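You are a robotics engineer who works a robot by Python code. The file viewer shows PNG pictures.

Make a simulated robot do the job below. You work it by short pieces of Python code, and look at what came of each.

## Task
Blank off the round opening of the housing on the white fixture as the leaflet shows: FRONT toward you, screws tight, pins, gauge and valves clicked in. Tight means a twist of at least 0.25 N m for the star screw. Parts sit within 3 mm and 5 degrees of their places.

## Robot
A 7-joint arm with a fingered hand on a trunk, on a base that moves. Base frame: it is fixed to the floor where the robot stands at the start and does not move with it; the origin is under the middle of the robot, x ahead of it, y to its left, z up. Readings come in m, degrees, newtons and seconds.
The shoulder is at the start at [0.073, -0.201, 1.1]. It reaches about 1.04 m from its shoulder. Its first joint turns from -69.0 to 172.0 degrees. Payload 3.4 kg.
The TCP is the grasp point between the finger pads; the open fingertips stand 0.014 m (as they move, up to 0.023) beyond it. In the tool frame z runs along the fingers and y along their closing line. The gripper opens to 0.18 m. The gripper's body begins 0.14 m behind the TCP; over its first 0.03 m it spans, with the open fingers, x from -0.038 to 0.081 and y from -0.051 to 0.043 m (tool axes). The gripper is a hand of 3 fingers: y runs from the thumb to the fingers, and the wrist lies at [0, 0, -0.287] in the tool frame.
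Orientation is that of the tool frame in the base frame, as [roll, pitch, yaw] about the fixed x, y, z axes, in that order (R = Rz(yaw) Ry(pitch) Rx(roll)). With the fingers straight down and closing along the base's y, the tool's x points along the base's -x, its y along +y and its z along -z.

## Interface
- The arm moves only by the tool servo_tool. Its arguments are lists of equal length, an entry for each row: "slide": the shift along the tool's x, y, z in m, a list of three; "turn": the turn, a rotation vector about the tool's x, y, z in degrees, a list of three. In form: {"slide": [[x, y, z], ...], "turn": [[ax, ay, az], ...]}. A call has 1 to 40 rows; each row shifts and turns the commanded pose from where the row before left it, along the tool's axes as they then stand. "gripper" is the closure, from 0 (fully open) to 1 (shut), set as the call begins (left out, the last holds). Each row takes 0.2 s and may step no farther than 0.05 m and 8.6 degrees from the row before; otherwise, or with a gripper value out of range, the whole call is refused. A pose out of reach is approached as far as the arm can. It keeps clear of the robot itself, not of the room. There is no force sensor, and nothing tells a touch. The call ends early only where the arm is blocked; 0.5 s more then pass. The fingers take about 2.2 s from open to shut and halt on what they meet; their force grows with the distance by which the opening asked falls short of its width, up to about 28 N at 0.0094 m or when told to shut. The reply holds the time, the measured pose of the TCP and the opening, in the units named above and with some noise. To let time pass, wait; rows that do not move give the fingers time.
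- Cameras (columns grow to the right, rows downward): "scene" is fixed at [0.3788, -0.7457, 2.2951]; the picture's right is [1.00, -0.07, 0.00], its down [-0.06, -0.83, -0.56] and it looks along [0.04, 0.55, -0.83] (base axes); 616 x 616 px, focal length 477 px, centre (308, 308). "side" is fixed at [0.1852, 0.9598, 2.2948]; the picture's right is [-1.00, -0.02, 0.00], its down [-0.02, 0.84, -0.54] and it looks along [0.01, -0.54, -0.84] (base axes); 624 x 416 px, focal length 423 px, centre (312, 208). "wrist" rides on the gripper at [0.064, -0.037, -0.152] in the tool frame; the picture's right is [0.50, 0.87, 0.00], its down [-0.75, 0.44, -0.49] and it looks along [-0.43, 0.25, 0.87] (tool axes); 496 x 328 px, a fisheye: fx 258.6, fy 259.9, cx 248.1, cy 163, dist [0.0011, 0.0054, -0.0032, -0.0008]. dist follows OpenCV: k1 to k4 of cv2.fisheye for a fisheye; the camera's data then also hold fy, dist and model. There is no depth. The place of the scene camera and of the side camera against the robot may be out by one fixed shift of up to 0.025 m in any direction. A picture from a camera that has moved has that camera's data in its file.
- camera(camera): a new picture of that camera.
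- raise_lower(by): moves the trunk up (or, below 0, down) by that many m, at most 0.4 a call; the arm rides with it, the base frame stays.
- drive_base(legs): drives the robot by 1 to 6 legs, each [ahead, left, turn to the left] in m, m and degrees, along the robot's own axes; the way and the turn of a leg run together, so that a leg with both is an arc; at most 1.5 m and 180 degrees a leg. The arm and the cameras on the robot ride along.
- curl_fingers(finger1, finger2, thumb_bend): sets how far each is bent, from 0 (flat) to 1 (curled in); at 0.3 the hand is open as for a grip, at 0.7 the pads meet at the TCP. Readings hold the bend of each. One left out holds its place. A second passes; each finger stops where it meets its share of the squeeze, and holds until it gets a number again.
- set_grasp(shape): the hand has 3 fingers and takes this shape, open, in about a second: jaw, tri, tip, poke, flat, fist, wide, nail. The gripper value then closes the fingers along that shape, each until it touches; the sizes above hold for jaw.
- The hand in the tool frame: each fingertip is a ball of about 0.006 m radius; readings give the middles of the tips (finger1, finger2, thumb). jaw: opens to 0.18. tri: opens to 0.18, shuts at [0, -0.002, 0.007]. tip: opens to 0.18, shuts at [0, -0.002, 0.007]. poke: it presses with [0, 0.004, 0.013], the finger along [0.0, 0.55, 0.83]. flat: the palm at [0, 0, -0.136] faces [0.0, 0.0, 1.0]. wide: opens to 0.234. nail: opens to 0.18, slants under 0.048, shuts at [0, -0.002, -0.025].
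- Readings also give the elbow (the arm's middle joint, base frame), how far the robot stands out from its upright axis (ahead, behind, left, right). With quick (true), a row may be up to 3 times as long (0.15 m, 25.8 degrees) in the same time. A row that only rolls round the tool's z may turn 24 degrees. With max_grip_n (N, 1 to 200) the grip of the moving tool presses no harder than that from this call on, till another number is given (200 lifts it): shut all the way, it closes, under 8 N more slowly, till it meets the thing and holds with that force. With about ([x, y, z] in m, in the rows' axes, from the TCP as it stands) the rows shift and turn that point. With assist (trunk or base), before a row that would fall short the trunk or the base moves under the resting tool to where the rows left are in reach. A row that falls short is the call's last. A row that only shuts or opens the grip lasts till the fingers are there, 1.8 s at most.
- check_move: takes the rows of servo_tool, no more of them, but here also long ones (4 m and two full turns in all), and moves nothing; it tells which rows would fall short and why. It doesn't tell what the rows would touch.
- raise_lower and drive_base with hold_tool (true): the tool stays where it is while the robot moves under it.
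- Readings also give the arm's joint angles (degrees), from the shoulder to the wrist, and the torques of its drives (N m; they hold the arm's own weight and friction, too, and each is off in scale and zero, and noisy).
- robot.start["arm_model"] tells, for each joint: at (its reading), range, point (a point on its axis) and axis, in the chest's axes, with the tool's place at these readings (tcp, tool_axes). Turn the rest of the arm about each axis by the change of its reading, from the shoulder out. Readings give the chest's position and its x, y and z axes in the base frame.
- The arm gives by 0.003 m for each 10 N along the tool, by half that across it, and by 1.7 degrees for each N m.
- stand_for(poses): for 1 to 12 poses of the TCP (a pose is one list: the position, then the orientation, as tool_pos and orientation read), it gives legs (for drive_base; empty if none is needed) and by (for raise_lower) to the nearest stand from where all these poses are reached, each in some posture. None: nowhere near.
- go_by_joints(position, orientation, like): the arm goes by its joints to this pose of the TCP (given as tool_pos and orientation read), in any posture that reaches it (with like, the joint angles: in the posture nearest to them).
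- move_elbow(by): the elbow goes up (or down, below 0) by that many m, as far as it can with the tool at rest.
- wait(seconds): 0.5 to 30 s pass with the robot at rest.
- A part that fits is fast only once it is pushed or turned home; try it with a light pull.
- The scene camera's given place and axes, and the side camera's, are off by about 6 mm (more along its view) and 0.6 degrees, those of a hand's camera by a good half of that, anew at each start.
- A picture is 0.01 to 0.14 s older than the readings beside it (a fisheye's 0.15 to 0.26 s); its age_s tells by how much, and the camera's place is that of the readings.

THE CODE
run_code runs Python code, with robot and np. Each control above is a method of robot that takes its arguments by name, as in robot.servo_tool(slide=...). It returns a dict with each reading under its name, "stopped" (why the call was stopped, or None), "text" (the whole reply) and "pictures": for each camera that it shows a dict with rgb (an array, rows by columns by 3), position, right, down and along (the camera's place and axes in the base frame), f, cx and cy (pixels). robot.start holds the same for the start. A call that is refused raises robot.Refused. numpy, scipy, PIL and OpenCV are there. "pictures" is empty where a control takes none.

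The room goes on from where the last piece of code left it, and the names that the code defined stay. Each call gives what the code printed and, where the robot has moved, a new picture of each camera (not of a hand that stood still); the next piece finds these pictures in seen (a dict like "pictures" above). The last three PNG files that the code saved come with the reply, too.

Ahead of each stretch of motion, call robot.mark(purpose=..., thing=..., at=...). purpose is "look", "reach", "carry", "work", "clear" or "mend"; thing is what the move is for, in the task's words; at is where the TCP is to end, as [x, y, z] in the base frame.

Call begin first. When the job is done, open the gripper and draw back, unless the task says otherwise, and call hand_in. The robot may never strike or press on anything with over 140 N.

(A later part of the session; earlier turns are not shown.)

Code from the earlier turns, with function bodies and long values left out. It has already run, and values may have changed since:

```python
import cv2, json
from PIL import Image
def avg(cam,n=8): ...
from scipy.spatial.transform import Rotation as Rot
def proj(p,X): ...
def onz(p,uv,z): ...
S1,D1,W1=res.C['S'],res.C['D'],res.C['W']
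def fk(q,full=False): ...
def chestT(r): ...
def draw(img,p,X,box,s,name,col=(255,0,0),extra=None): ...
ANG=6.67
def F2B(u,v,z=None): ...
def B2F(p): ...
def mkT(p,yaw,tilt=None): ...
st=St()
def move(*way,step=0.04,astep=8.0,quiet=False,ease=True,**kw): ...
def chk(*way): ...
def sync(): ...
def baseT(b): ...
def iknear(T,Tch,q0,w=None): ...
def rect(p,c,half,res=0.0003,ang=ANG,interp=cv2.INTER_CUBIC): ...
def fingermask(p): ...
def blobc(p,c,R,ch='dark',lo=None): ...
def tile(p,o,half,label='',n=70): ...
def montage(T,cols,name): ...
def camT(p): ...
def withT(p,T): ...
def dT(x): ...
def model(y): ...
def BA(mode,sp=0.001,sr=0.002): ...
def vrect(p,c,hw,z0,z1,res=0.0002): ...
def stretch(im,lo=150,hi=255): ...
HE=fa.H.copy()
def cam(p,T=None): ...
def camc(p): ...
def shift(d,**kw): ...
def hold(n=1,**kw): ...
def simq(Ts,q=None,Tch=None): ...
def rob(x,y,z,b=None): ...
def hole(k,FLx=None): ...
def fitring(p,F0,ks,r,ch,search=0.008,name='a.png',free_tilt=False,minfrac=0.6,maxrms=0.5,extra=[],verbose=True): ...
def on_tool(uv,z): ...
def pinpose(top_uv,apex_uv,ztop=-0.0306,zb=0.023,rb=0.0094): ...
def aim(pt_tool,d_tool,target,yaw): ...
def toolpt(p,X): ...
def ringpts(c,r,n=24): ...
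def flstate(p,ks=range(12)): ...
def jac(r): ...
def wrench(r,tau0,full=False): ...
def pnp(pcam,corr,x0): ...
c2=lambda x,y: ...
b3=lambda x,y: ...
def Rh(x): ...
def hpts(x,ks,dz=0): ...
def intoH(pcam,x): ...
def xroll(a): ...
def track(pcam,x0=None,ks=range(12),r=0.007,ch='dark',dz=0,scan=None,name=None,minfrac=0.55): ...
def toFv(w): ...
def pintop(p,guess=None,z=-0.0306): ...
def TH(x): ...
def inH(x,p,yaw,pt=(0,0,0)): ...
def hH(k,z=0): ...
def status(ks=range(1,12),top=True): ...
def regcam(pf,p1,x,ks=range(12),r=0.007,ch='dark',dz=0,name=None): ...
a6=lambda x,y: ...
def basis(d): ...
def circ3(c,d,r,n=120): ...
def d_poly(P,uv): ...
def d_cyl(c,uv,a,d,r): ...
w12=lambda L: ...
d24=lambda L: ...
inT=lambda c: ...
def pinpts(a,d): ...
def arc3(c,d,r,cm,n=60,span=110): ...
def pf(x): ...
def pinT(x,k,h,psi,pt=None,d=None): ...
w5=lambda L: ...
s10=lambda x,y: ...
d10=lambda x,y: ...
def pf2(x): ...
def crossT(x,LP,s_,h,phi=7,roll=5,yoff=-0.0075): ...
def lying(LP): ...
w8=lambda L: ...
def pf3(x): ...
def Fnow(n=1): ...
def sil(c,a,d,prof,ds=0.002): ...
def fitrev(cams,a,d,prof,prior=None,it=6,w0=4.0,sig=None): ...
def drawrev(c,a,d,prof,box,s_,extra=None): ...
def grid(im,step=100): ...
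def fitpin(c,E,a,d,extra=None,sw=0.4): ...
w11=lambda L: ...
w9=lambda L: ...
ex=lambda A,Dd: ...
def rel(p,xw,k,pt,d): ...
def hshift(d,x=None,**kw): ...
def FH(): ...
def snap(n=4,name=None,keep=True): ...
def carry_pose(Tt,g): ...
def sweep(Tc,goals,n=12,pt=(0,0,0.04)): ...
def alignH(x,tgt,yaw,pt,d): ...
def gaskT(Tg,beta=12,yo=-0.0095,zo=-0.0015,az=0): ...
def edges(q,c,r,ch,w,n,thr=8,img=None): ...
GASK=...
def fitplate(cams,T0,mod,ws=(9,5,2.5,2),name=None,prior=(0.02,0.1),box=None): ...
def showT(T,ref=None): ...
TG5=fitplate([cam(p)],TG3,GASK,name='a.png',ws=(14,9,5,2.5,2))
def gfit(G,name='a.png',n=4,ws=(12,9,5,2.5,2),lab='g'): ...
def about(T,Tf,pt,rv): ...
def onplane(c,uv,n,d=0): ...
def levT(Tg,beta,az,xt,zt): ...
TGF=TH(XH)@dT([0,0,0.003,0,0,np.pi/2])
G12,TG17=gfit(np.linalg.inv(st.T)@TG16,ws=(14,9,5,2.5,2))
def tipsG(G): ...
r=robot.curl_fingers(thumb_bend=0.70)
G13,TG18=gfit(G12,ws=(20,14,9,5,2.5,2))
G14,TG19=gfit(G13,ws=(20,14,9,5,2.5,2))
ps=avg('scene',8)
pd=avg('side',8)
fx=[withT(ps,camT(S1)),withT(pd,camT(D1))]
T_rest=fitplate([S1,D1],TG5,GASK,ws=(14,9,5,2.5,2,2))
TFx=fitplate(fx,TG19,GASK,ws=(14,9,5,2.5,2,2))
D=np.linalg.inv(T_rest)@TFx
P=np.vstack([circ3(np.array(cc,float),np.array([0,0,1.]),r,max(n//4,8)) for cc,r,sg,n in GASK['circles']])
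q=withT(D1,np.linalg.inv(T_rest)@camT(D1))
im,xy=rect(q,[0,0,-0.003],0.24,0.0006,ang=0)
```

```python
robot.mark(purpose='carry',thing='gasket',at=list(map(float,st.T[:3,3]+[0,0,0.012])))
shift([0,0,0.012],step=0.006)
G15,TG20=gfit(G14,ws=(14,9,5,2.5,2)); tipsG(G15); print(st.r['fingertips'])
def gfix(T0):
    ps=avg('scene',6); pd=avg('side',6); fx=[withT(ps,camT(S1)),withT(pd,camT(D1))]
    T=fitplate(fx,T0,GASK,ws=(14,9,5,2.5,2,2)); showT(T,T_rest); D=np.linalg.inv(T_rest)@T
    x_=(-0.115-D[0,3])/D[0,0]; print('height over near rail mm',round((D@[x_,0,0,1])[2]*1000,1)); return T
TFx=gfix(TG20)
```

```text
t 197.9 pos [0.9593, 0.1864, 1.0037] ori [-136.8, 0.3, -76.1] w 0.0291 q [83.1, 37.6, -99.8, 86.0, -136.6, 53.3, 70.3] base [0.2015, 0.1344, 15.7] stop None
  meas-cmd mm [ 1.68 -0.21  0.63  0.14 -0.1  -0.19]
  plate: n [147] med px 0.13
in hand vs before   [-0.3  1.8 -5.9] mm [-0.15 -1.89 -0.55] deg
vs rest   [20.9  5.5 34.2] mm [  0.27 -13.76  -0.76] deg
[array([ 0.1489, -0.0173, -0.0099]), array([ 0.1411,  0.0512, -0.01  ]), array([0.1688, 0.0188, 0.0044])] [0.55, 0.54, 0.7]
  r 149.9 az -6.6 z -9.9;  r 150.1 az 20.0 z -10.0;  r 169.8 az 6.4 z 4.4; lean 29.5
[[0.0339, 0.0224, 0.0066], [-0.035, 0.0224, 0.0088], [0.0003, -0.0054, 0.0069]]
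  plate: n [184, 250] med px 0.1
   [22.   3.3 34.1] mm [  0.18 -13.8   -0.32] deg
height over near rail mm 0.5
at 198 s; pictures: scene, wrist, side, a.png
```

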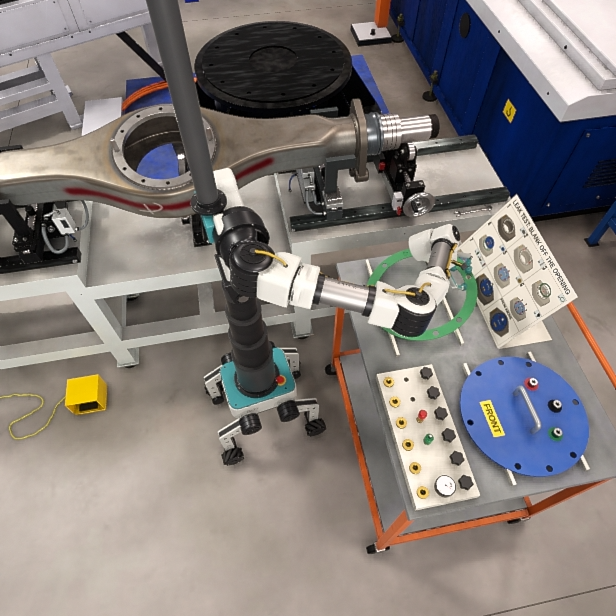

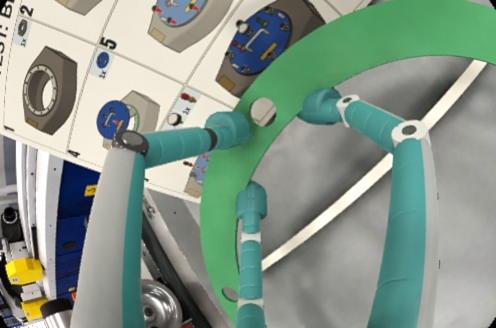

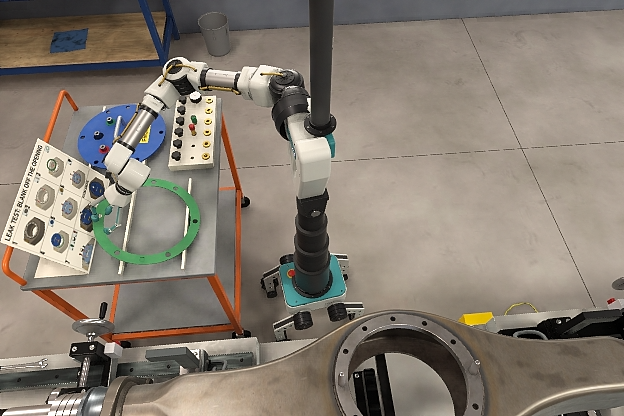

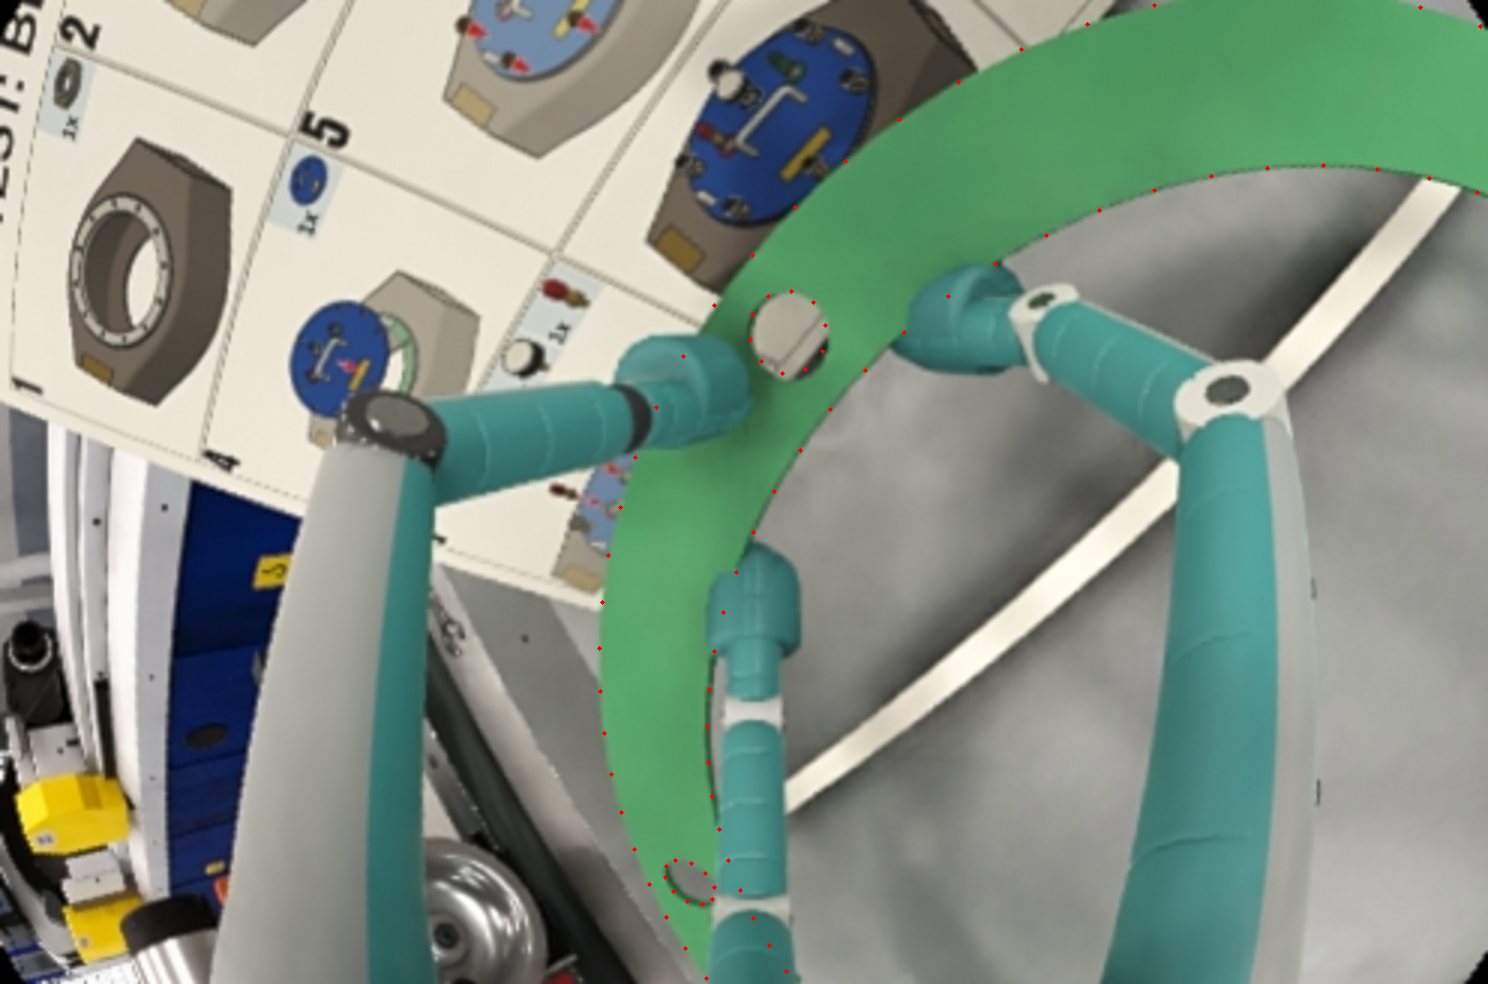

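```python
Tg_=TG20@dT([0,0,0,0,0,np.radians(6.7)])
T1=about(st.T,Tg_,[0.146,0,-0.006],[0,9,0])
robot.mark(purpose='mend',thing='gasket',at=list(map(float,T1[:3,3])))
r=robot.curl_fingers(thumb_bend=0.638); st.r=r; print(r['bend'],r['fingertips'])
G16,TG21=gfit(G15,ws=(14,9,5,2.5,2)); tipsG(G16); print(st.r['fingertips'])
```

```text
[0.55, 0.55, 0.63] [[0.0345, 0.0206, 0.0067], [-0.0353, 0.0217, 0.0083], [0.0002, -0.0229, 0.0061]]
  plate: n [149] med px 0.11
in hand vs before   [ 0.7  0.1 -0.4] mm [ 0.08 -0.7  -0.04] deg
vs rest   [21.7  5.4 34. ] mm [  0.46 -14.45  -0.7 ] deg
[array([ 0.1498, -0.0177, -0.0106]), array([ 0.1406,  0.0515, -0.0106]), array([0.183 , 0.0206, 0.0118])] [0.55, 0.55, 0.63]
  r 150.8 az -6.7 z -10.6;  r 149.8 az 20.1 z -10.6;  r 184.1 az 6.4 z 11.8; lean 28.8
[[0.0345, 0.0206, 0.0067], [-0.0353, 0.0217, 0.0083], [0.0002, -0.0229, 0.0061]]
at 199 s; pictures: scene, wrist, side, a.png
```

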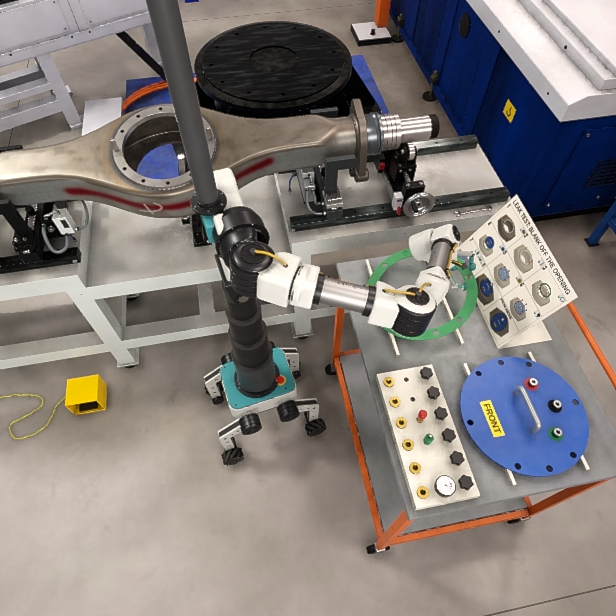

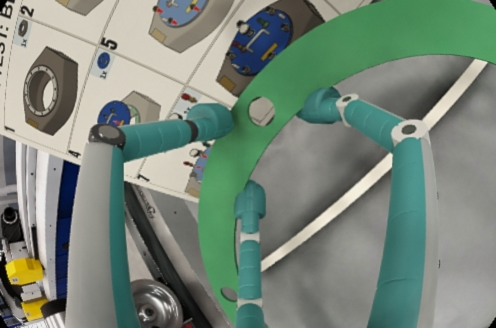

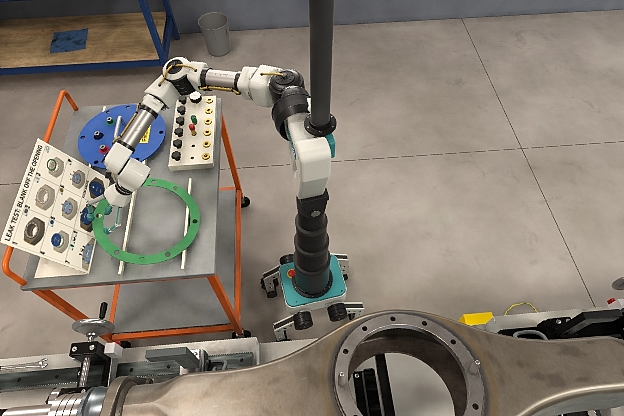

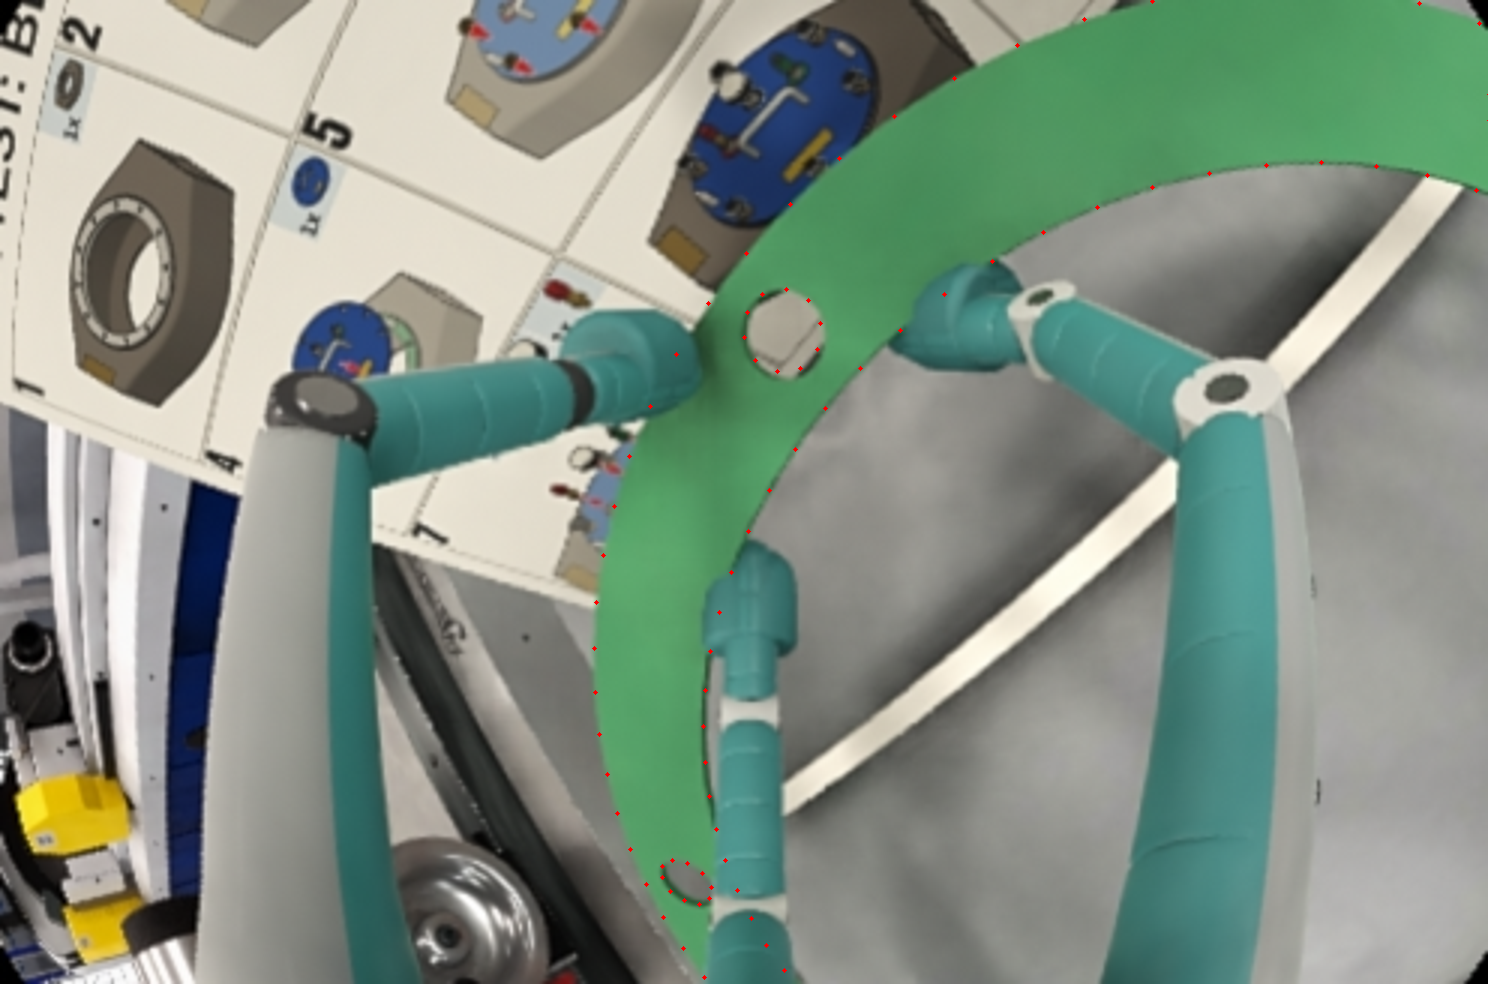

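```python
Tg_=TG21@dT([0,0,0,0,0,np.radians(6.7)])
T1=about(st.T,Tg_,[0.1463,0,-0.0125],[0,15.5,0])
robot.mark(purpose='carry',thing='gasket',at=list(map(float,T1[:3,3])))
move(T1,step=0.01,astep=2.5)
g_=np.linalg.inv(st.T)@about(TG21,Tg_,[0.1463,0,-0.0106],[0,2,0])
G17,TG22=gfit(g_,ws=(20,14,9,5,2.5,2)); tipsG(G17); print(st.r['fingertips'])
TFx=gfix(TG22)
```

```text
t 200.9 pos [0.9637, 0.187, 0.9996] ori [-152.5, 0.7, -76.2] w 0.0395 q [83.8, 32.7, -97.4, 69.7, -111.3, 57.4, 47.2] base [0.2015, 0.1345, 15.7] stop None
  meas-cmd mm [ 0.74 -0.78 -0.09  0.22  0.13  0.06]
  plate: n [299] med px 0.19
in hand vs before   [  1.5   0.6 -39.7] mm [-0.59 12.67  0.01] deg
vs rest   [30.8  6.3  0.9] mm [-0.03  0.31 -0.68] deg
[array([ 0.1389, -0.0188,  0.0608]), array([0.1309, 0.0498, 0.0612]), array([0.1712, 0.0201, 0.0799])] [0.55, 0.55, 0.63]
  r 140.2 az -7.7 z 60.8;  r 140.1 az 20.8 z 61.2;  r 172.4 az 6.7 z 79.9; lean 27.7
[[0.0345, 0.0206, 0.0067], [-0.0346, 0.0199, 0.0073], [-0.0001, -0.0209, 0.0073]]
  plate: n [226, 301] med px 0.12
   [31.1  4.8 -0.1] mm [ 0.06 -0.07 -0.28] deg
height over near rail mm -0.3
at 201 s; pictures: scene, wrist, side, a.png
```

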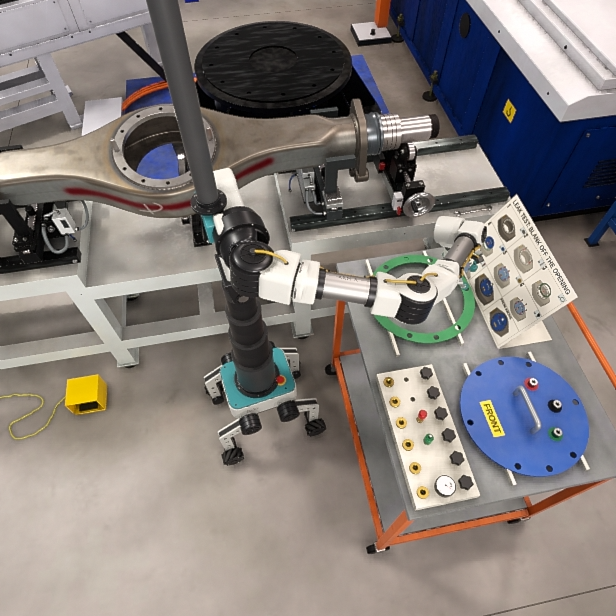

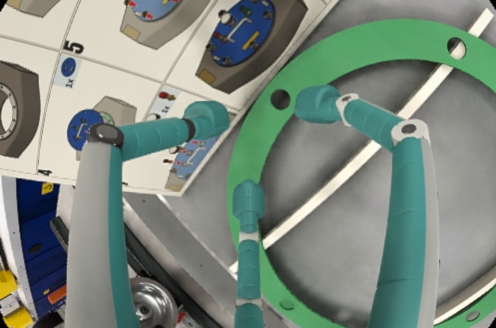

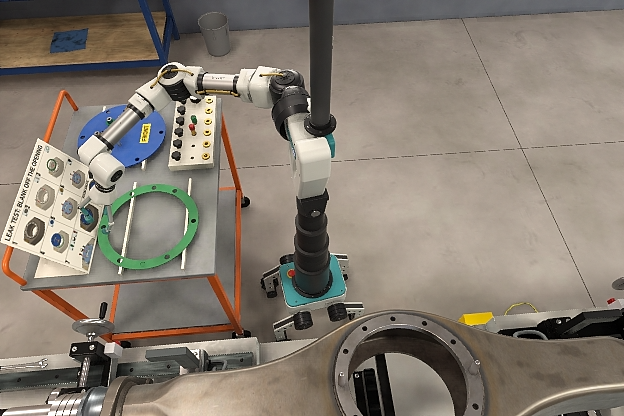

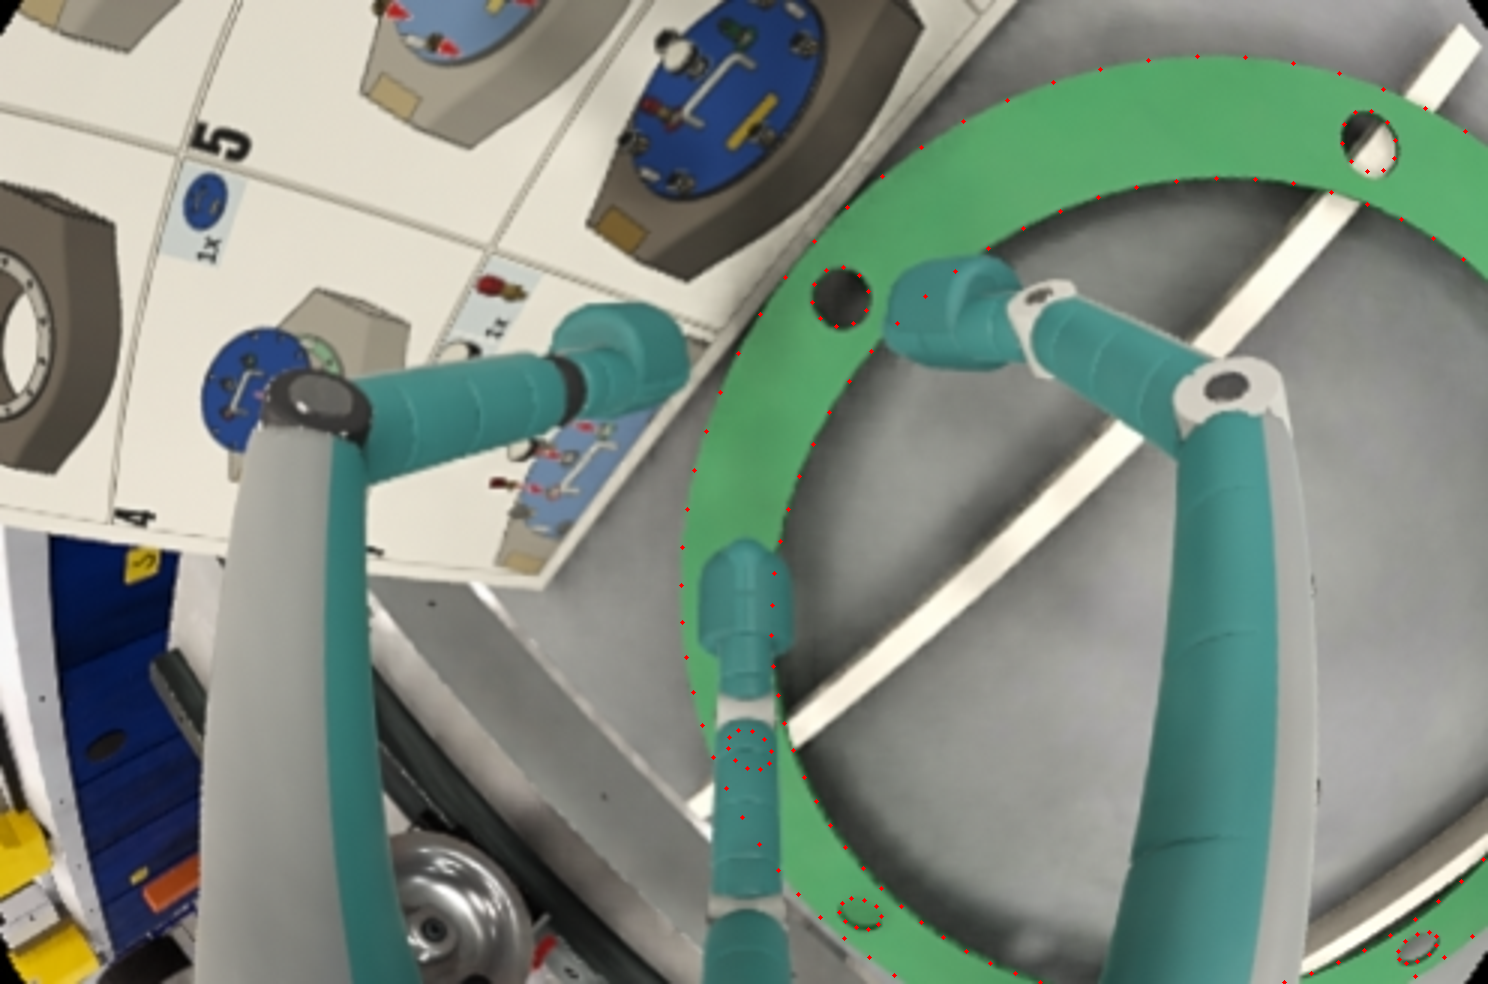

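```python
ps=avg('scene',4)
A=[np.asarray(Image.fromarray(q['rgb'][185:360,440:590]).resize((600,700),Image.BICUBIC)) for q in (S1,ps)]
Image.fromarray(np.hstack(A)).save('a.png')
tl=[]
for i,v in enumerate(st.views):
    if i>=76: print(i,v['rd'].get('bend'),v['rd']['fingertips'][2],end=' | ')
def thumbside(v):
    c=withT(v,HE); y,z=np.meshgrid(np.arange(-0.10,0.02,0.00025),np.arange(-0.10,0.025,0.00025)); X=np.c_[0*y.ravel(),y.ravel(),z.ravel()]
    uv=proj(c,X).astype(np.float32); im=cv2.remap(v['rgb'],uv[:,0].reshape(y.shape),uv[:,1].reshape(y.shape),cv2.INTER_CUBIC).copy()
    for a in np.arange(-0.1,0.021,0.02):
        k=int(round((a+0.1)/0.00025)); cv2.line(im,(k,0),(k,500),(255,255,0),1); cv2.line(im,(0,k),(480,k),(255,255,0),1); cv2.putText(im,'%d'%round(a*1000),(k+2,12),0,.4,(255,0,0),1); cv2.putText(im,'%d'%round(a*1000),(2,k-2),0,.4,(255,0,0),1)
    t=v['rd']['fingertips'][2]; cv2.circle(im,(int((t[1]+.1)/.00025),int((t[2]+.1)/.00025)),24,(255,0,0),1); return im
ids=[77,len(st.views)-1]+[i for i,v in enumerate(st.views) if abs(v['rd']['fingertips'][2][1]+0.0039)<1e-4][:1]
print(ids)
montage([thumbside(st.views[i]) for i in ids],3,'b.png')
```

```text
76 [0.58, 0.58, 0.58] [-0.0001, -0.0338, 0.007] | 77 [0.55, 0.55, 0.55] [0.0002, -0.0407, 0.0068] | 78 [0.55, 0.55, 0.55] [0.0002, -0.0407, 0.0068] | 79 [0.55, 0.55, 0.55] [0.0002, -0.0407, 0.0068] | 80 [0.65, 0.66, 0.6] [-0.0005, -0.0308, 0.0078] | 81 [0.71, 0.72, 0.61] [-0.0002, -0.0203, 0.0041] | 82 [0.55, 0.54, 0.55] [0.0011, -0.0416, 0.0069] | 83 [0.54, 0.54, 0.66] [0.0001, -0.0159, 0.008] | 84 [0.53, 0.53, 0.66] [0.0004, -0.0156, 0.0076] | 85 [0.53, 0.53, 0.66] [0.0004, -0.0156, 0.0076] | 86 [0.53, 0.53, 0.66] [0.0001, -0.0141, 0.0066] | 87 [0.53, 0.53, 0.7] [0.0002, -0.0134, 0.0111] | 88 [0.54, 0.54, 0.7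] [0.0002, -0.0134, 0.0111] | 89 [0.54, 0.54, 0.7] [0.0002, -0.0134, 0.0111] | 90 [0.55, 0.55, 0.64] [0.0004, -0.0282, 0.0112] | 91 [0.55, 0.55, 0.7] [-0.0007, -0.0039, 0.0067] | 92 [0.55, 0.55, 0.66] [0.001, -0.0179, 0.0085] | 93 [0.55, 0.55, 0.65] [0.0, -0.0183, 0.0066] | 94 [0.55, 0.55, 0.65] [0.0, -0.0183, 0.0066] | 95 [0.55, 0.55, 0.65] [0.0, -0.0183, 0.0066] | 96 [0.55, 0.55, 0.7] [0.0002, -0.0063, 0.0093] | 97 [0.55, 0.54, 0.7] [0.0003, -0.0054, 0.0069] | 98 [0.55, 0.54, 0.7] [0.0003, -0.0054, 0.0069] | 99 [0.55, 0.55, 0.63] [0.0002, -0.0229, 0.0061] | 100 [0.55, 0.55, 0.63] [-0.0001, -0.0209, 0.0073] | [77, 100, 91]
at 201 s; pictures: a.png, b.png
```

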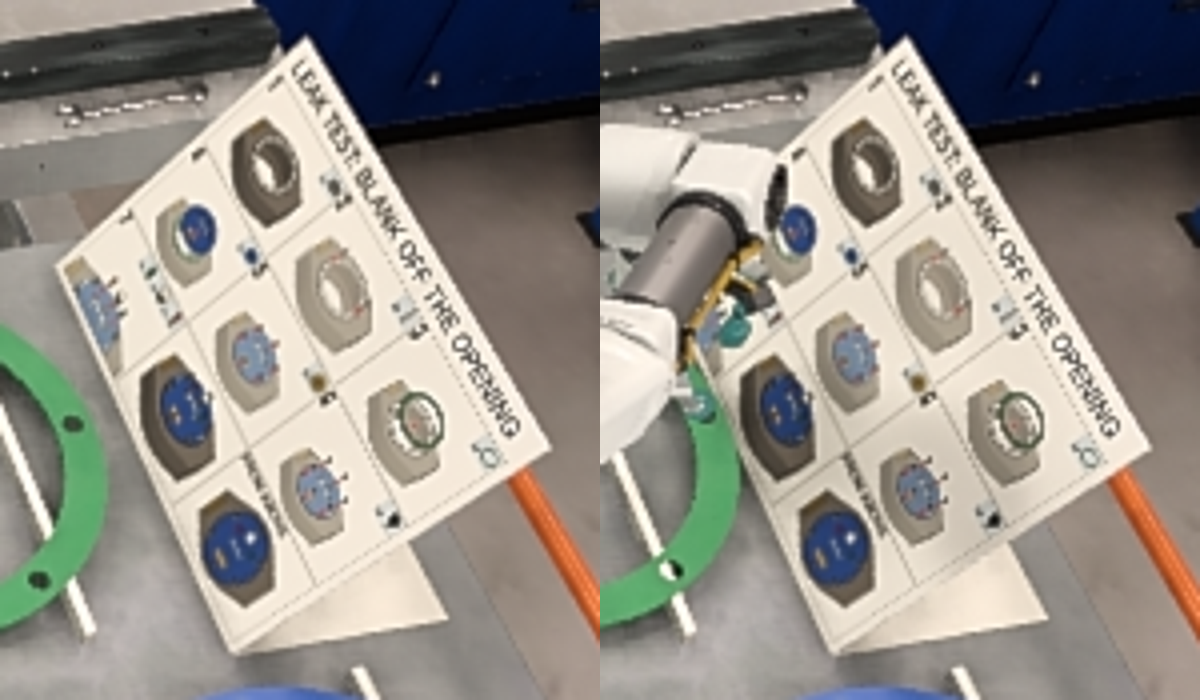

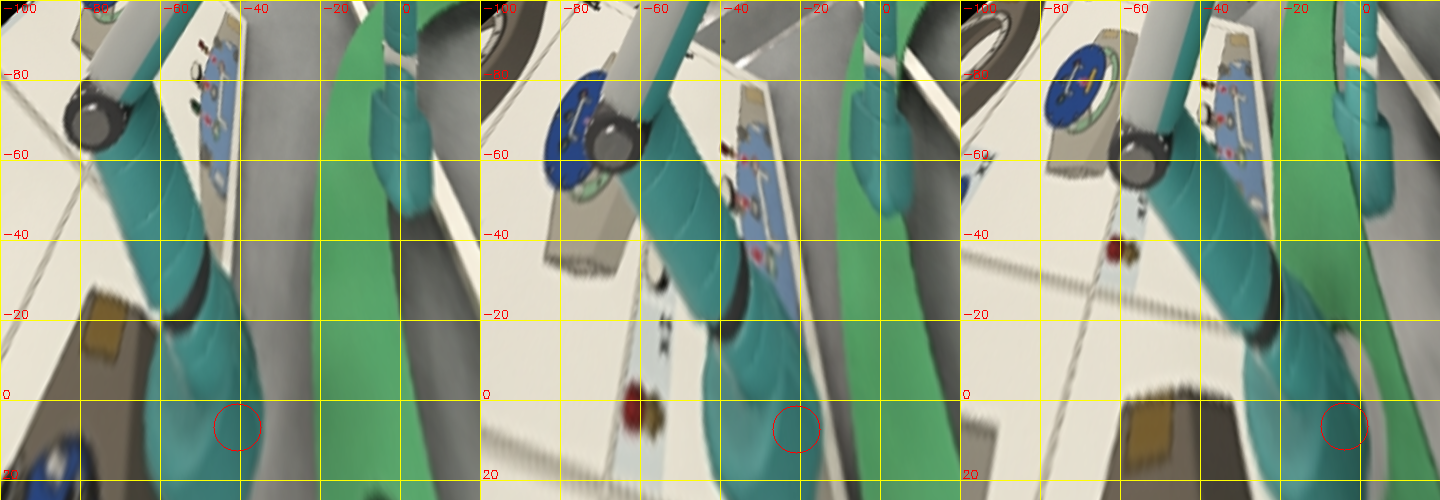

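```python
TGr3=TG5@dT([0.0308,0.0063,0.0,0,0,np.radians(-0.68)])
p=st.views[-1]; q=withT(cam(p),np.linalg.inv(TG22)@camT(cam(p)))
for uv in ((545/3,585/3),(760/3,305/3),(1010/3,5/3)): print('leaflet foot',np.round(onz(q,np.array([uv]),-0.023)[0],4),np.round(onz(q,np.array([uv]),-0.013)[0],4))
HT=np.array([-0.866*0.005,0.5*0.005,0.007])
def hookT(Tg,beta,xt,zt,az=0):
    T=mkT([0,0,0],-30); T[:3,:3]=Rot.from_euler('y',-beta,degrees=True).as_matrix()@T[:3,:3]
    T[:3,3]=np.array([xt,0,zt])-T[:3,:3]@HT; return Tg@dT([0,0,0,0,0,np.radians(az)])@T
W_=[hookT(TGr3,33,0.134,0.03),hookT(TGr3,35,0.141,-0.0135),hookT(TGr3,35,0.160,-0.0135),hookT(TGr3,57,0.160,0.02),hookT(TGr3,60,0.14,0.15),hookT(TGr3,63,0.10,0.38)]
print(np.round(simq(W_),1)); chk(*W_)
for g in [(-0.13,-0.63,100),(-0.10,-0.68,95),(-0.2,-0.68,90),(-0.05,-0.70,100)]:
    for hz in (0.075,0.015):
        Tf_=hookT(TGF@dT([0,0,hz,0,0,0]),49,0.162,-0.011)
        Tch=baseT(np.r_[F2B(g[0],g[1]),g[2]+ANG])@np.linalg.inv(baseT(st.r['robot x, y, heading']))@chestT(st.r)
        qq,e=iknear(Tf_,Tch,[85,40,-98,90,-145,55,20]); P_=fk(qq,True)[1]; print(g,hz,np.round(qq),round(e,2),'elbow',np.round(B2F((Tch@np.r_[P_[3],1])[:3]),2),'wrist',np.round(B2F((Tch@np.r_[P_[5],1])[:3]),2))
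```

```text
leaflet foot [ 0.1929  0.1854 -0.023 ] [ 0.1899  0.176  -0.013 ]
leaflet foot [ 0.1923  0.0262 -0.023 ] [ 0.1893  0.0232 -0.013 ]
leaflet foot [ 0.1921 -0.1069 -0.023 ] [ 0.1892 -0.1045 -0.013 ]
[[  87.6   32.5 -110.8   77.4 -121.4   52.1   11.6    0.     0.6   -0.9    1.4]
 [  83.4   30.3 -111.5   73.7 -127.    48.4   15.4    0.     0.6   -0.9    1.3]
 [  82.7   28.9 -110.9   68.9 -124.5   46.7   11.5    0.     0.6   -0.9    1.3]
 [  81.6   30.8 -114.    87.  -164.    58.2   45.7    0.     0.6   -0.9    1.3]
 [  93.4   37.3 -112.1  102.5 -157.3   66.9   41.     0.     0.6   -1.     1.4]
 [ 113.8   44.2 -103.2  113.8 -136.5   76.3   27.     0.     0.6   -1.     1.5]]
every row is in reach
fingertips at the last pose, as now bent (base frame): [[0.93, 0.129, 1.325], [0.899, 0.162, 1.271], [0.92, 0.182, 1.317]]
(-0.13, -0.63, 100) 0.075 [ 101.   57.  -93.  108. -139.   67.   12.] 0.0 elbow [ 0.32 -0.29  1.44] wrist [ 0.   -0.13  1.41]
(-0.13, -0.63, 100) 0.015 [  96.   55.  -95.  106. -146.   64.   17.] 0.0 elbow [ 0.31 -0.28  1.42] wrist [ 0.   -0.11  1.35]
(-0.1, -0.68, 95) 0.075 [ 100.   42.  -93.   93. -138.   62.   10.] 0.0 elbow [ 0.3  -0.32  1.44] wrist [ 0.   -0.13  1.41]
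(-0.1, -0.68, 95) 0.015 [  95.   41.  -95.   91. -144.   59.   14.] 0.0 elbow [ 0.3  -0.31  1.42] wrist [ 0.   -0.11  1.35]
(-0.2, -0.68, 90) 0.075 [ 100.   47.  -94.   91. -134.   52.    1.] 0.0 elbow [ 0.26 -0.38  1.44] wrist [ 0.   -0.13  1.41]
(-0.2, -0.68, 90) 0.015 [  95.   45.  -96.   88. -139.   48.    6.] 0.0 elbow [ 0.25 -0.37  1.42] wrist [ 0.   -0.11  1.35]
(-0.05, -0.7, 100) 0.075 [ 100.   41.  -93.   91. -140.   65.   12.] 0.0 elbow [ 0.31 -0.3   1.44] wrist [ 0.   -0.13  1.41]
(-0.05, -0.7, 100) 0.015 [  95.   40.  -95.   88. -145.   61.   16.] 0.0 elbow [ 0.31 -0.3   1.42] wrist [ 0.   -0.11  1.35]
at 201 s; pictures: scene, wrist, side
```

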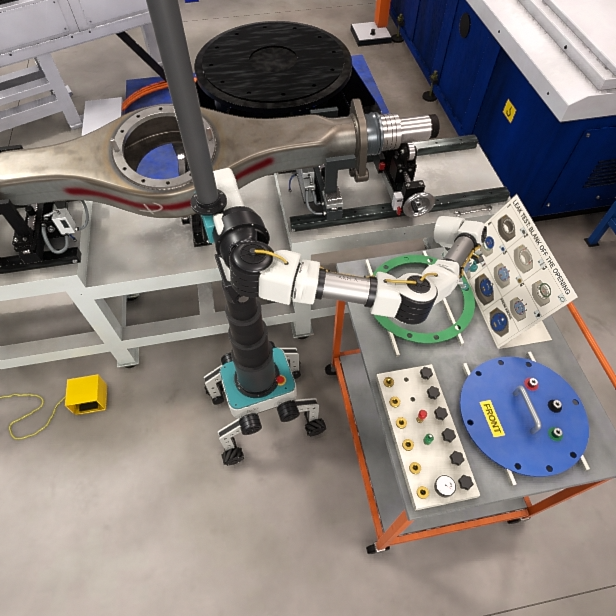

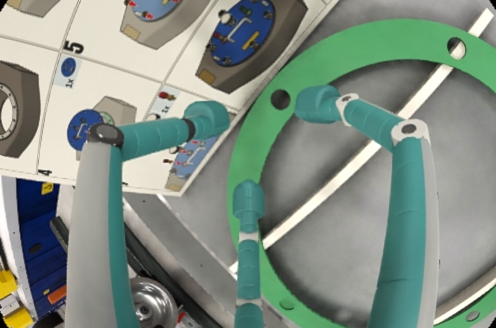

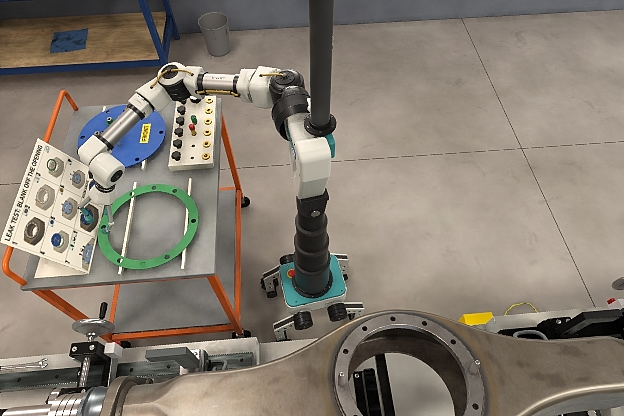

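```python
Tp=hookT(TGr3,35,0.139,-0.006)
robot.mark(purpose='mend',thing='gasket',at=list(map(float,Tp[:3,3])))
r=robot.curl_fingers(finger1=0.44,finger2=0.705,thumb_bend=0.44); st.r=r; print(r['bend'],r['fingertips'])
HT=np.array(r['fingertips'][1]); Tp=hookT(TGr3,35,0.139,-0.006)
move(hookT(TGr3,34,0.134,0.02),Tp,step=0.015,astep=7.5)
G18,TG23=gfit(np.linalg.inv(st.T)@TGr3,ws=(14,9,5,2.5,2)); tipsG(G18); print(st.r['fingertips'])
tau0=np.array(st.r['joint torques'])
```

```text
[0.44, 0.69, 0.44] [[0.0562, 0.0322, 0.0074], [-0.0068, 0.0042, 0.0071], [0.0007, -0.064, 0.0077]]
t 204.8 pos [0.9573, 0.1676, 0.9262] ori [-160.8, -29.9, -28.7] w 0.0971 q [84.5, 30.6, -110.7, 73.9, -125.4, 49.7, 13.5] base [0.2015, 0.1344, 15.7] stop None
  meas-cmd mm [ 0.77 -2.55 -1.12 -0.32 -0.04  0.02]
  plate: n [166] med px 0.17
in hand vs before   [0.2 1.1 0.3] mm [ 0.05 -0.06 -0.11] deg
vs rest   [31.1  7.4  0.3] mm [-0.27 -0.07 -0.76] deg
[array([ 0.1723, -0.0566,  0.0166]), array([ 0.1393, -0.0003, -0.0059]), array([0.1718, 0.0559, 0.0173])] [0.44, 0.7, 0.44]
  r 181.3 az -18.2 z 16.6;  r 139.3 az -0.1 z -5.9;  r 180.6 az 18.0 z 17.3; lean 34.9
[[0.0562, 0.0322, 0.0074], [-0.0064, 0.0033, 0.007], [0.0002, -0.0653, 0.0065]]
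at 205 s; pictures: scene, wrist, side, a.png
```

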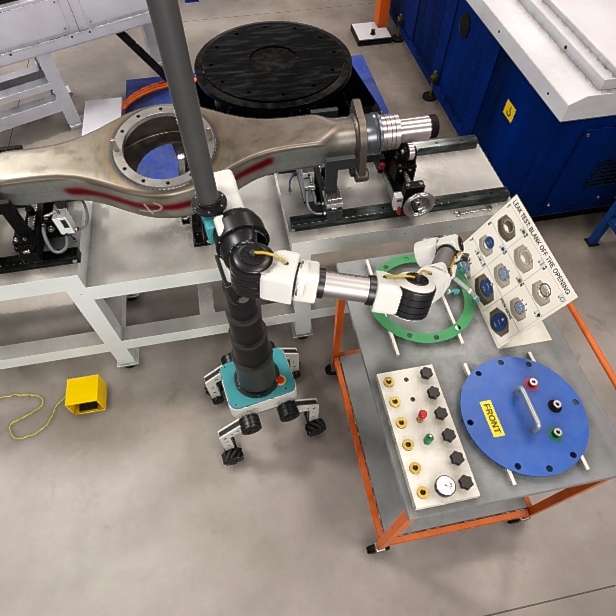

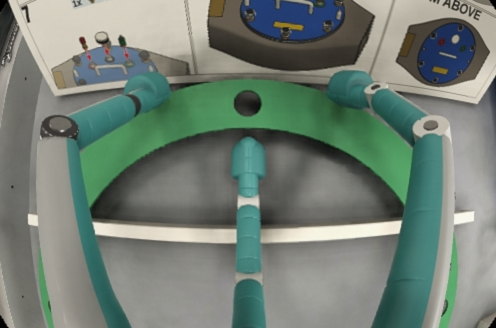

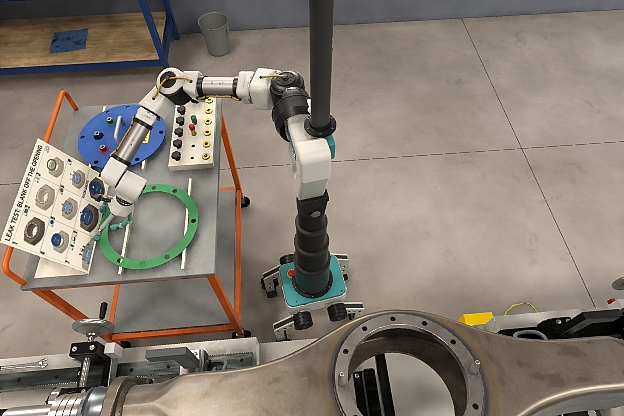

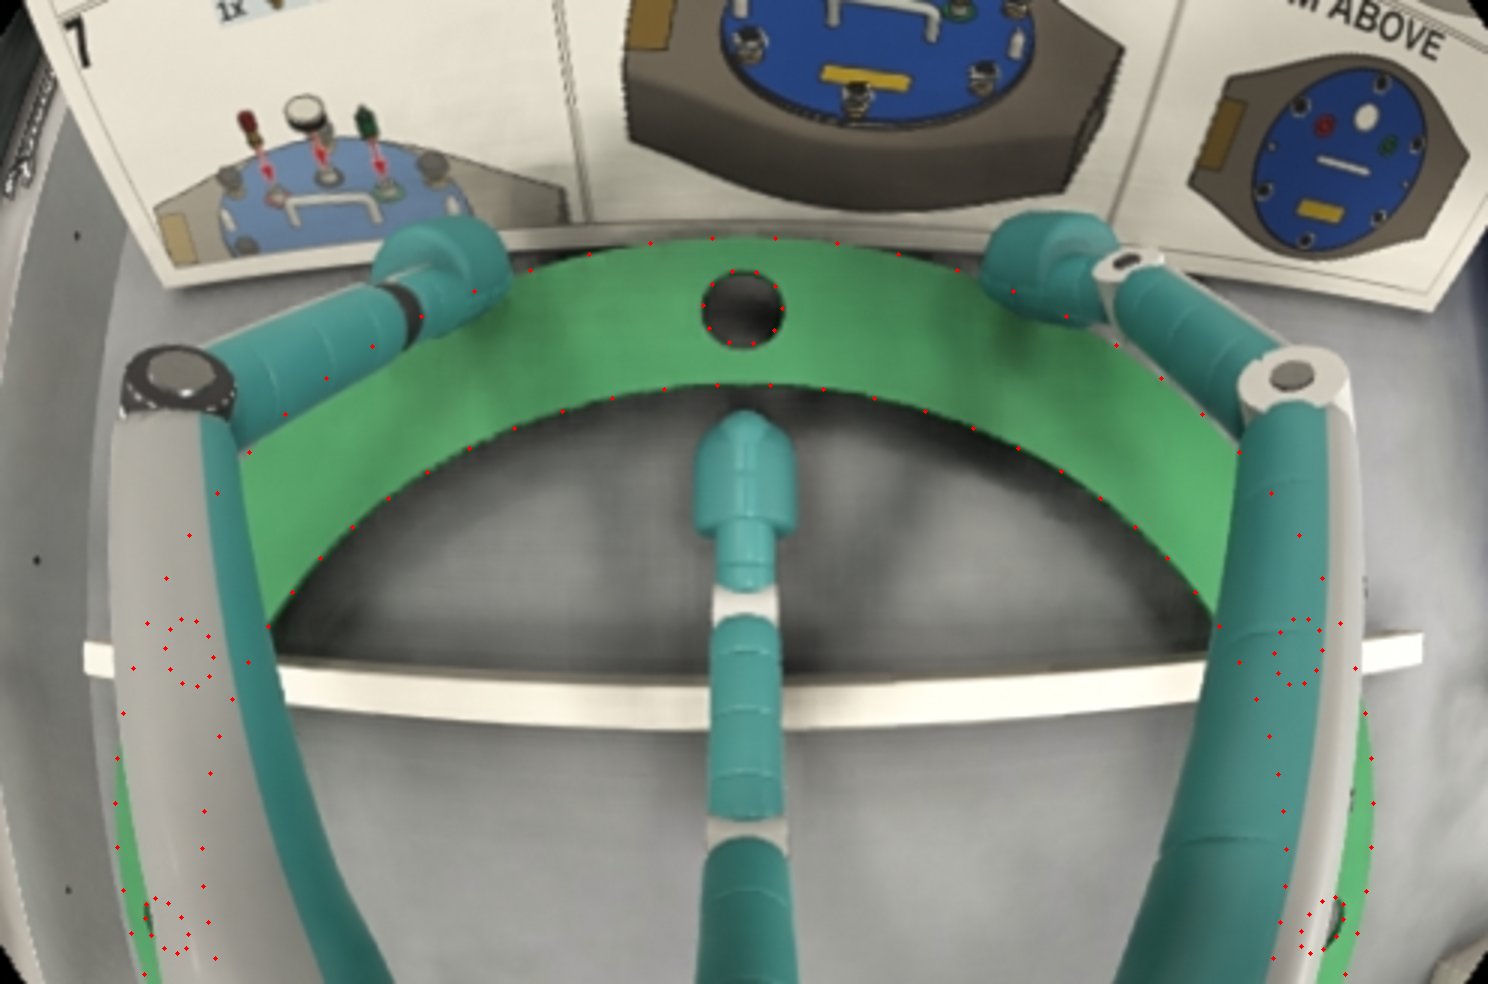

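```python
HT=np.array(st.r['fingertips'][1])
TGp=about(TG23,TG23,[-0.146,0,-0.003],[0,-5.8,0])
Tq=hookT(TGp,49.5,0.164,-0.0122)
robot.mark(purpose='mend',thing='gasket',at=list(map(float,Tq[:3,3])))
move(hookT(TG23,35,0.143,-0.0148),hookT(TG23,35,0.162,-0.0150),step=0.007,ease=False,quiet=True)
print(np.round(toFv(Fnow()),1))
G19,TG24=gfit(np.linalg.inv(st.T)@TG23,ws=(14,9,5,2.5,2)); tipsG(G19)
```

```text
[ 0.2  0.2 -0.6]
  plate: n [169] med px 0.08
in hand vs before   [ 2.3  0.3 -0.6] mm [-0.03  0.1  -0.12] deg
vs rest   [33.4  7.4  0.4] mm [-0.24  0.27 -0.78] deg
[array([ 0.1926, -0.0563,  0.0084]), array([ 0.1597, -0.    , -0.0141]), array([0.1921, 0.0562, 0.0093])] [0.44, 0.7, 0.44]
  r 200.7 az -16.3 z 8.4;  r 159.7 az -0.0 z -14.1;  r 200.1 az 16.3 z 9.3; lean 35.1
at 206 s; pictures: scene, wrist, side, a.png
```

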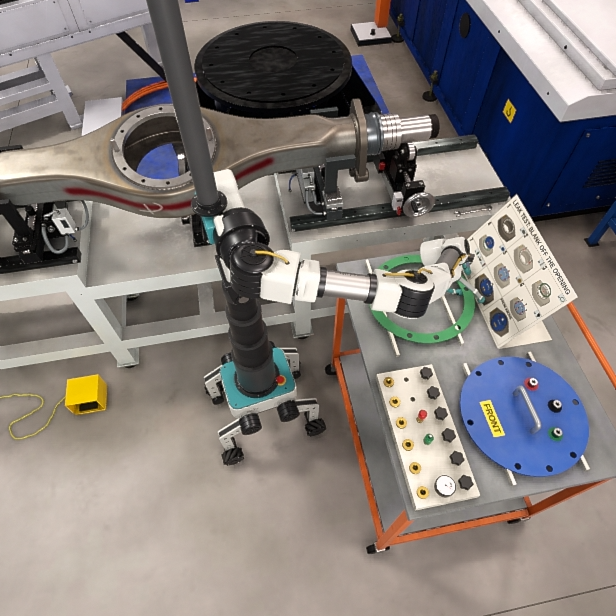

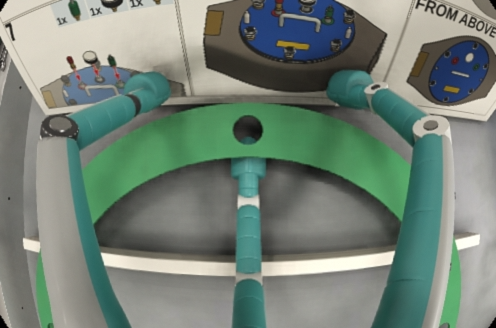

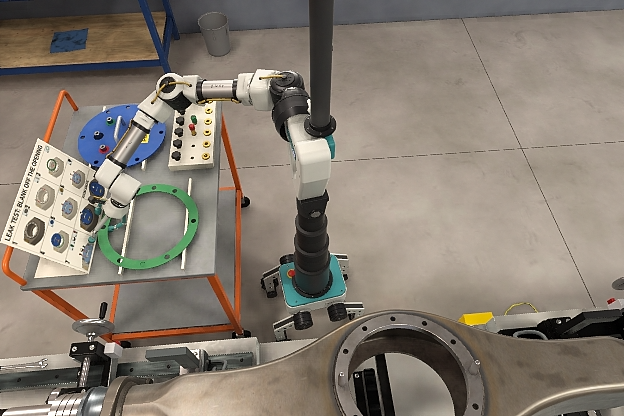

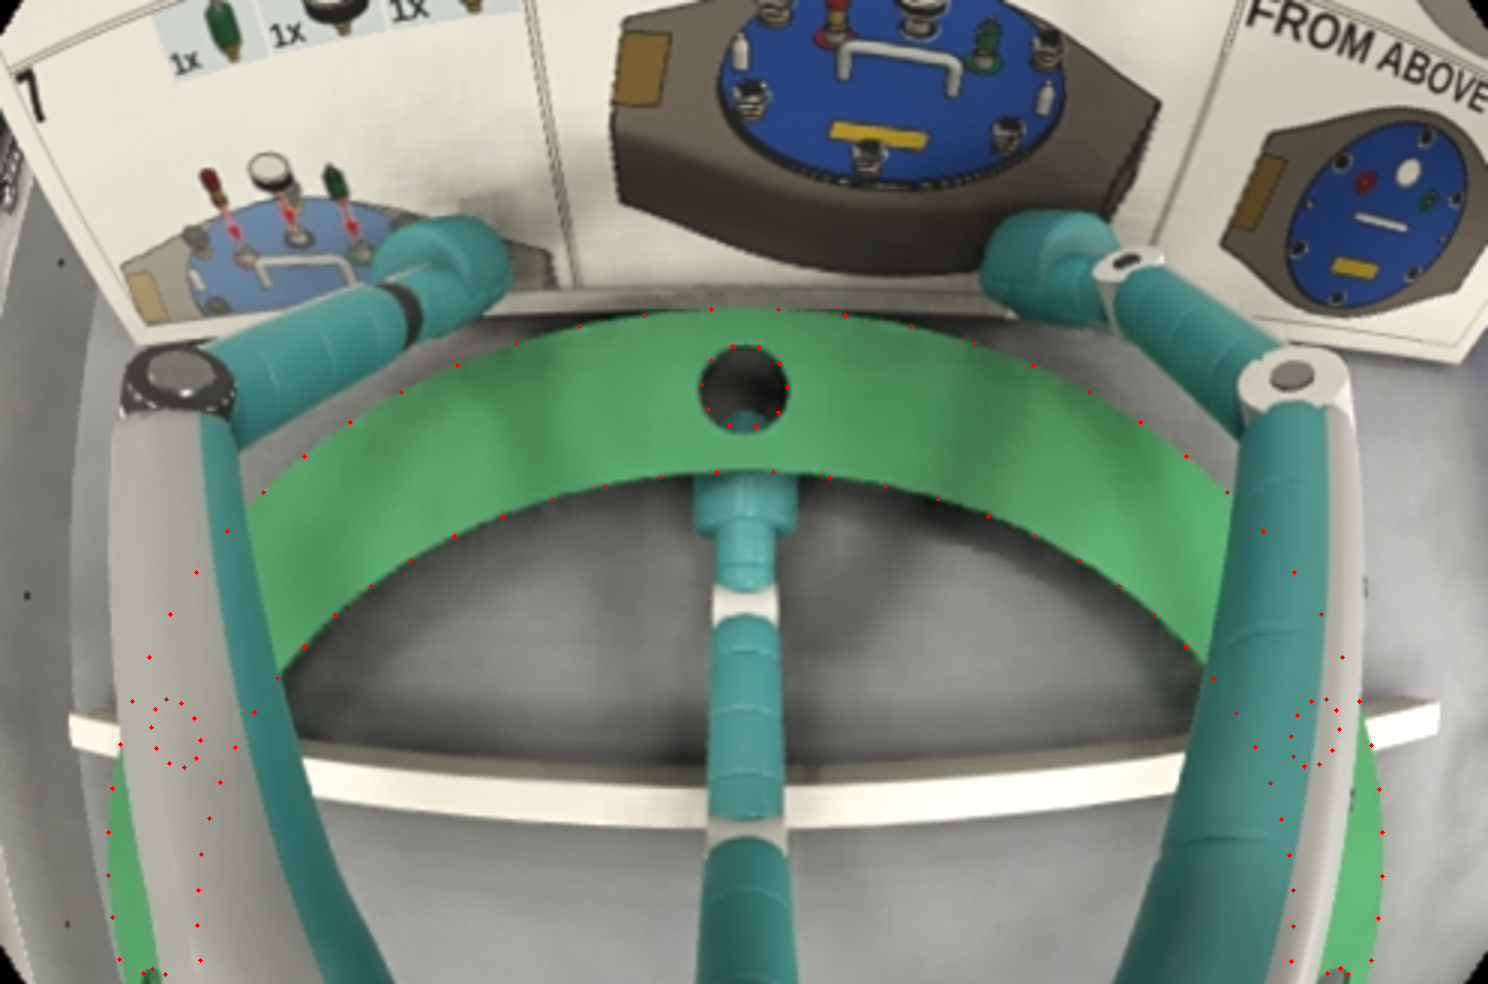

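```python
TGp=about(TG24,TG24,[-0.148,0,-0.003],[0,-5.8,0])
Tq=hookT(TGp,50,0.165,-0.0122)
move(Tq,step=0.007,astep=3.0)
G20,TG25=gfit(np.linalg.inv(st.T)@TGp,ws=(14,9,5,2.5,2)); tipsG(G20)
```

```text
t 208.8 pos [0.9796, 0.1722, 0.9516] ori [-143.7, -45.6, -39.4] w 0.0971 q [81.2, 31.5, -110.5, 85.2, -160.5, 56.8, 40.2] base [0.2015, 0.1344, 15.7] stop None
  meas-cmd mm [-0.53 -0.89 -0.32  0.14 -0.08  0.03]
  plate: n [39] med px 0.09
in hand vs before   [ 1.7  4.  -0.7] mm [-1.25 -1.59  0.3 ] deg
vs rest   [34.2 11.3 14.5] mm [-1.41 -7.22 -0.5 ] deg
[array([ 0.1893, -0.0616,  0.0121]), array([ 0.1662, -0.0046, -0.0107]), array([0.1894, 0.0508, 0.0153])] [0.44, 0.72, 0.44]
  r 199.0 az -18.0 z 12.1;  r 166.3 az -1.6 z -10.7;  r 196.1 az 15.0 z 15.3; lean 48.4
at 210 s; pictures: scene, wrist, side, a.png
```

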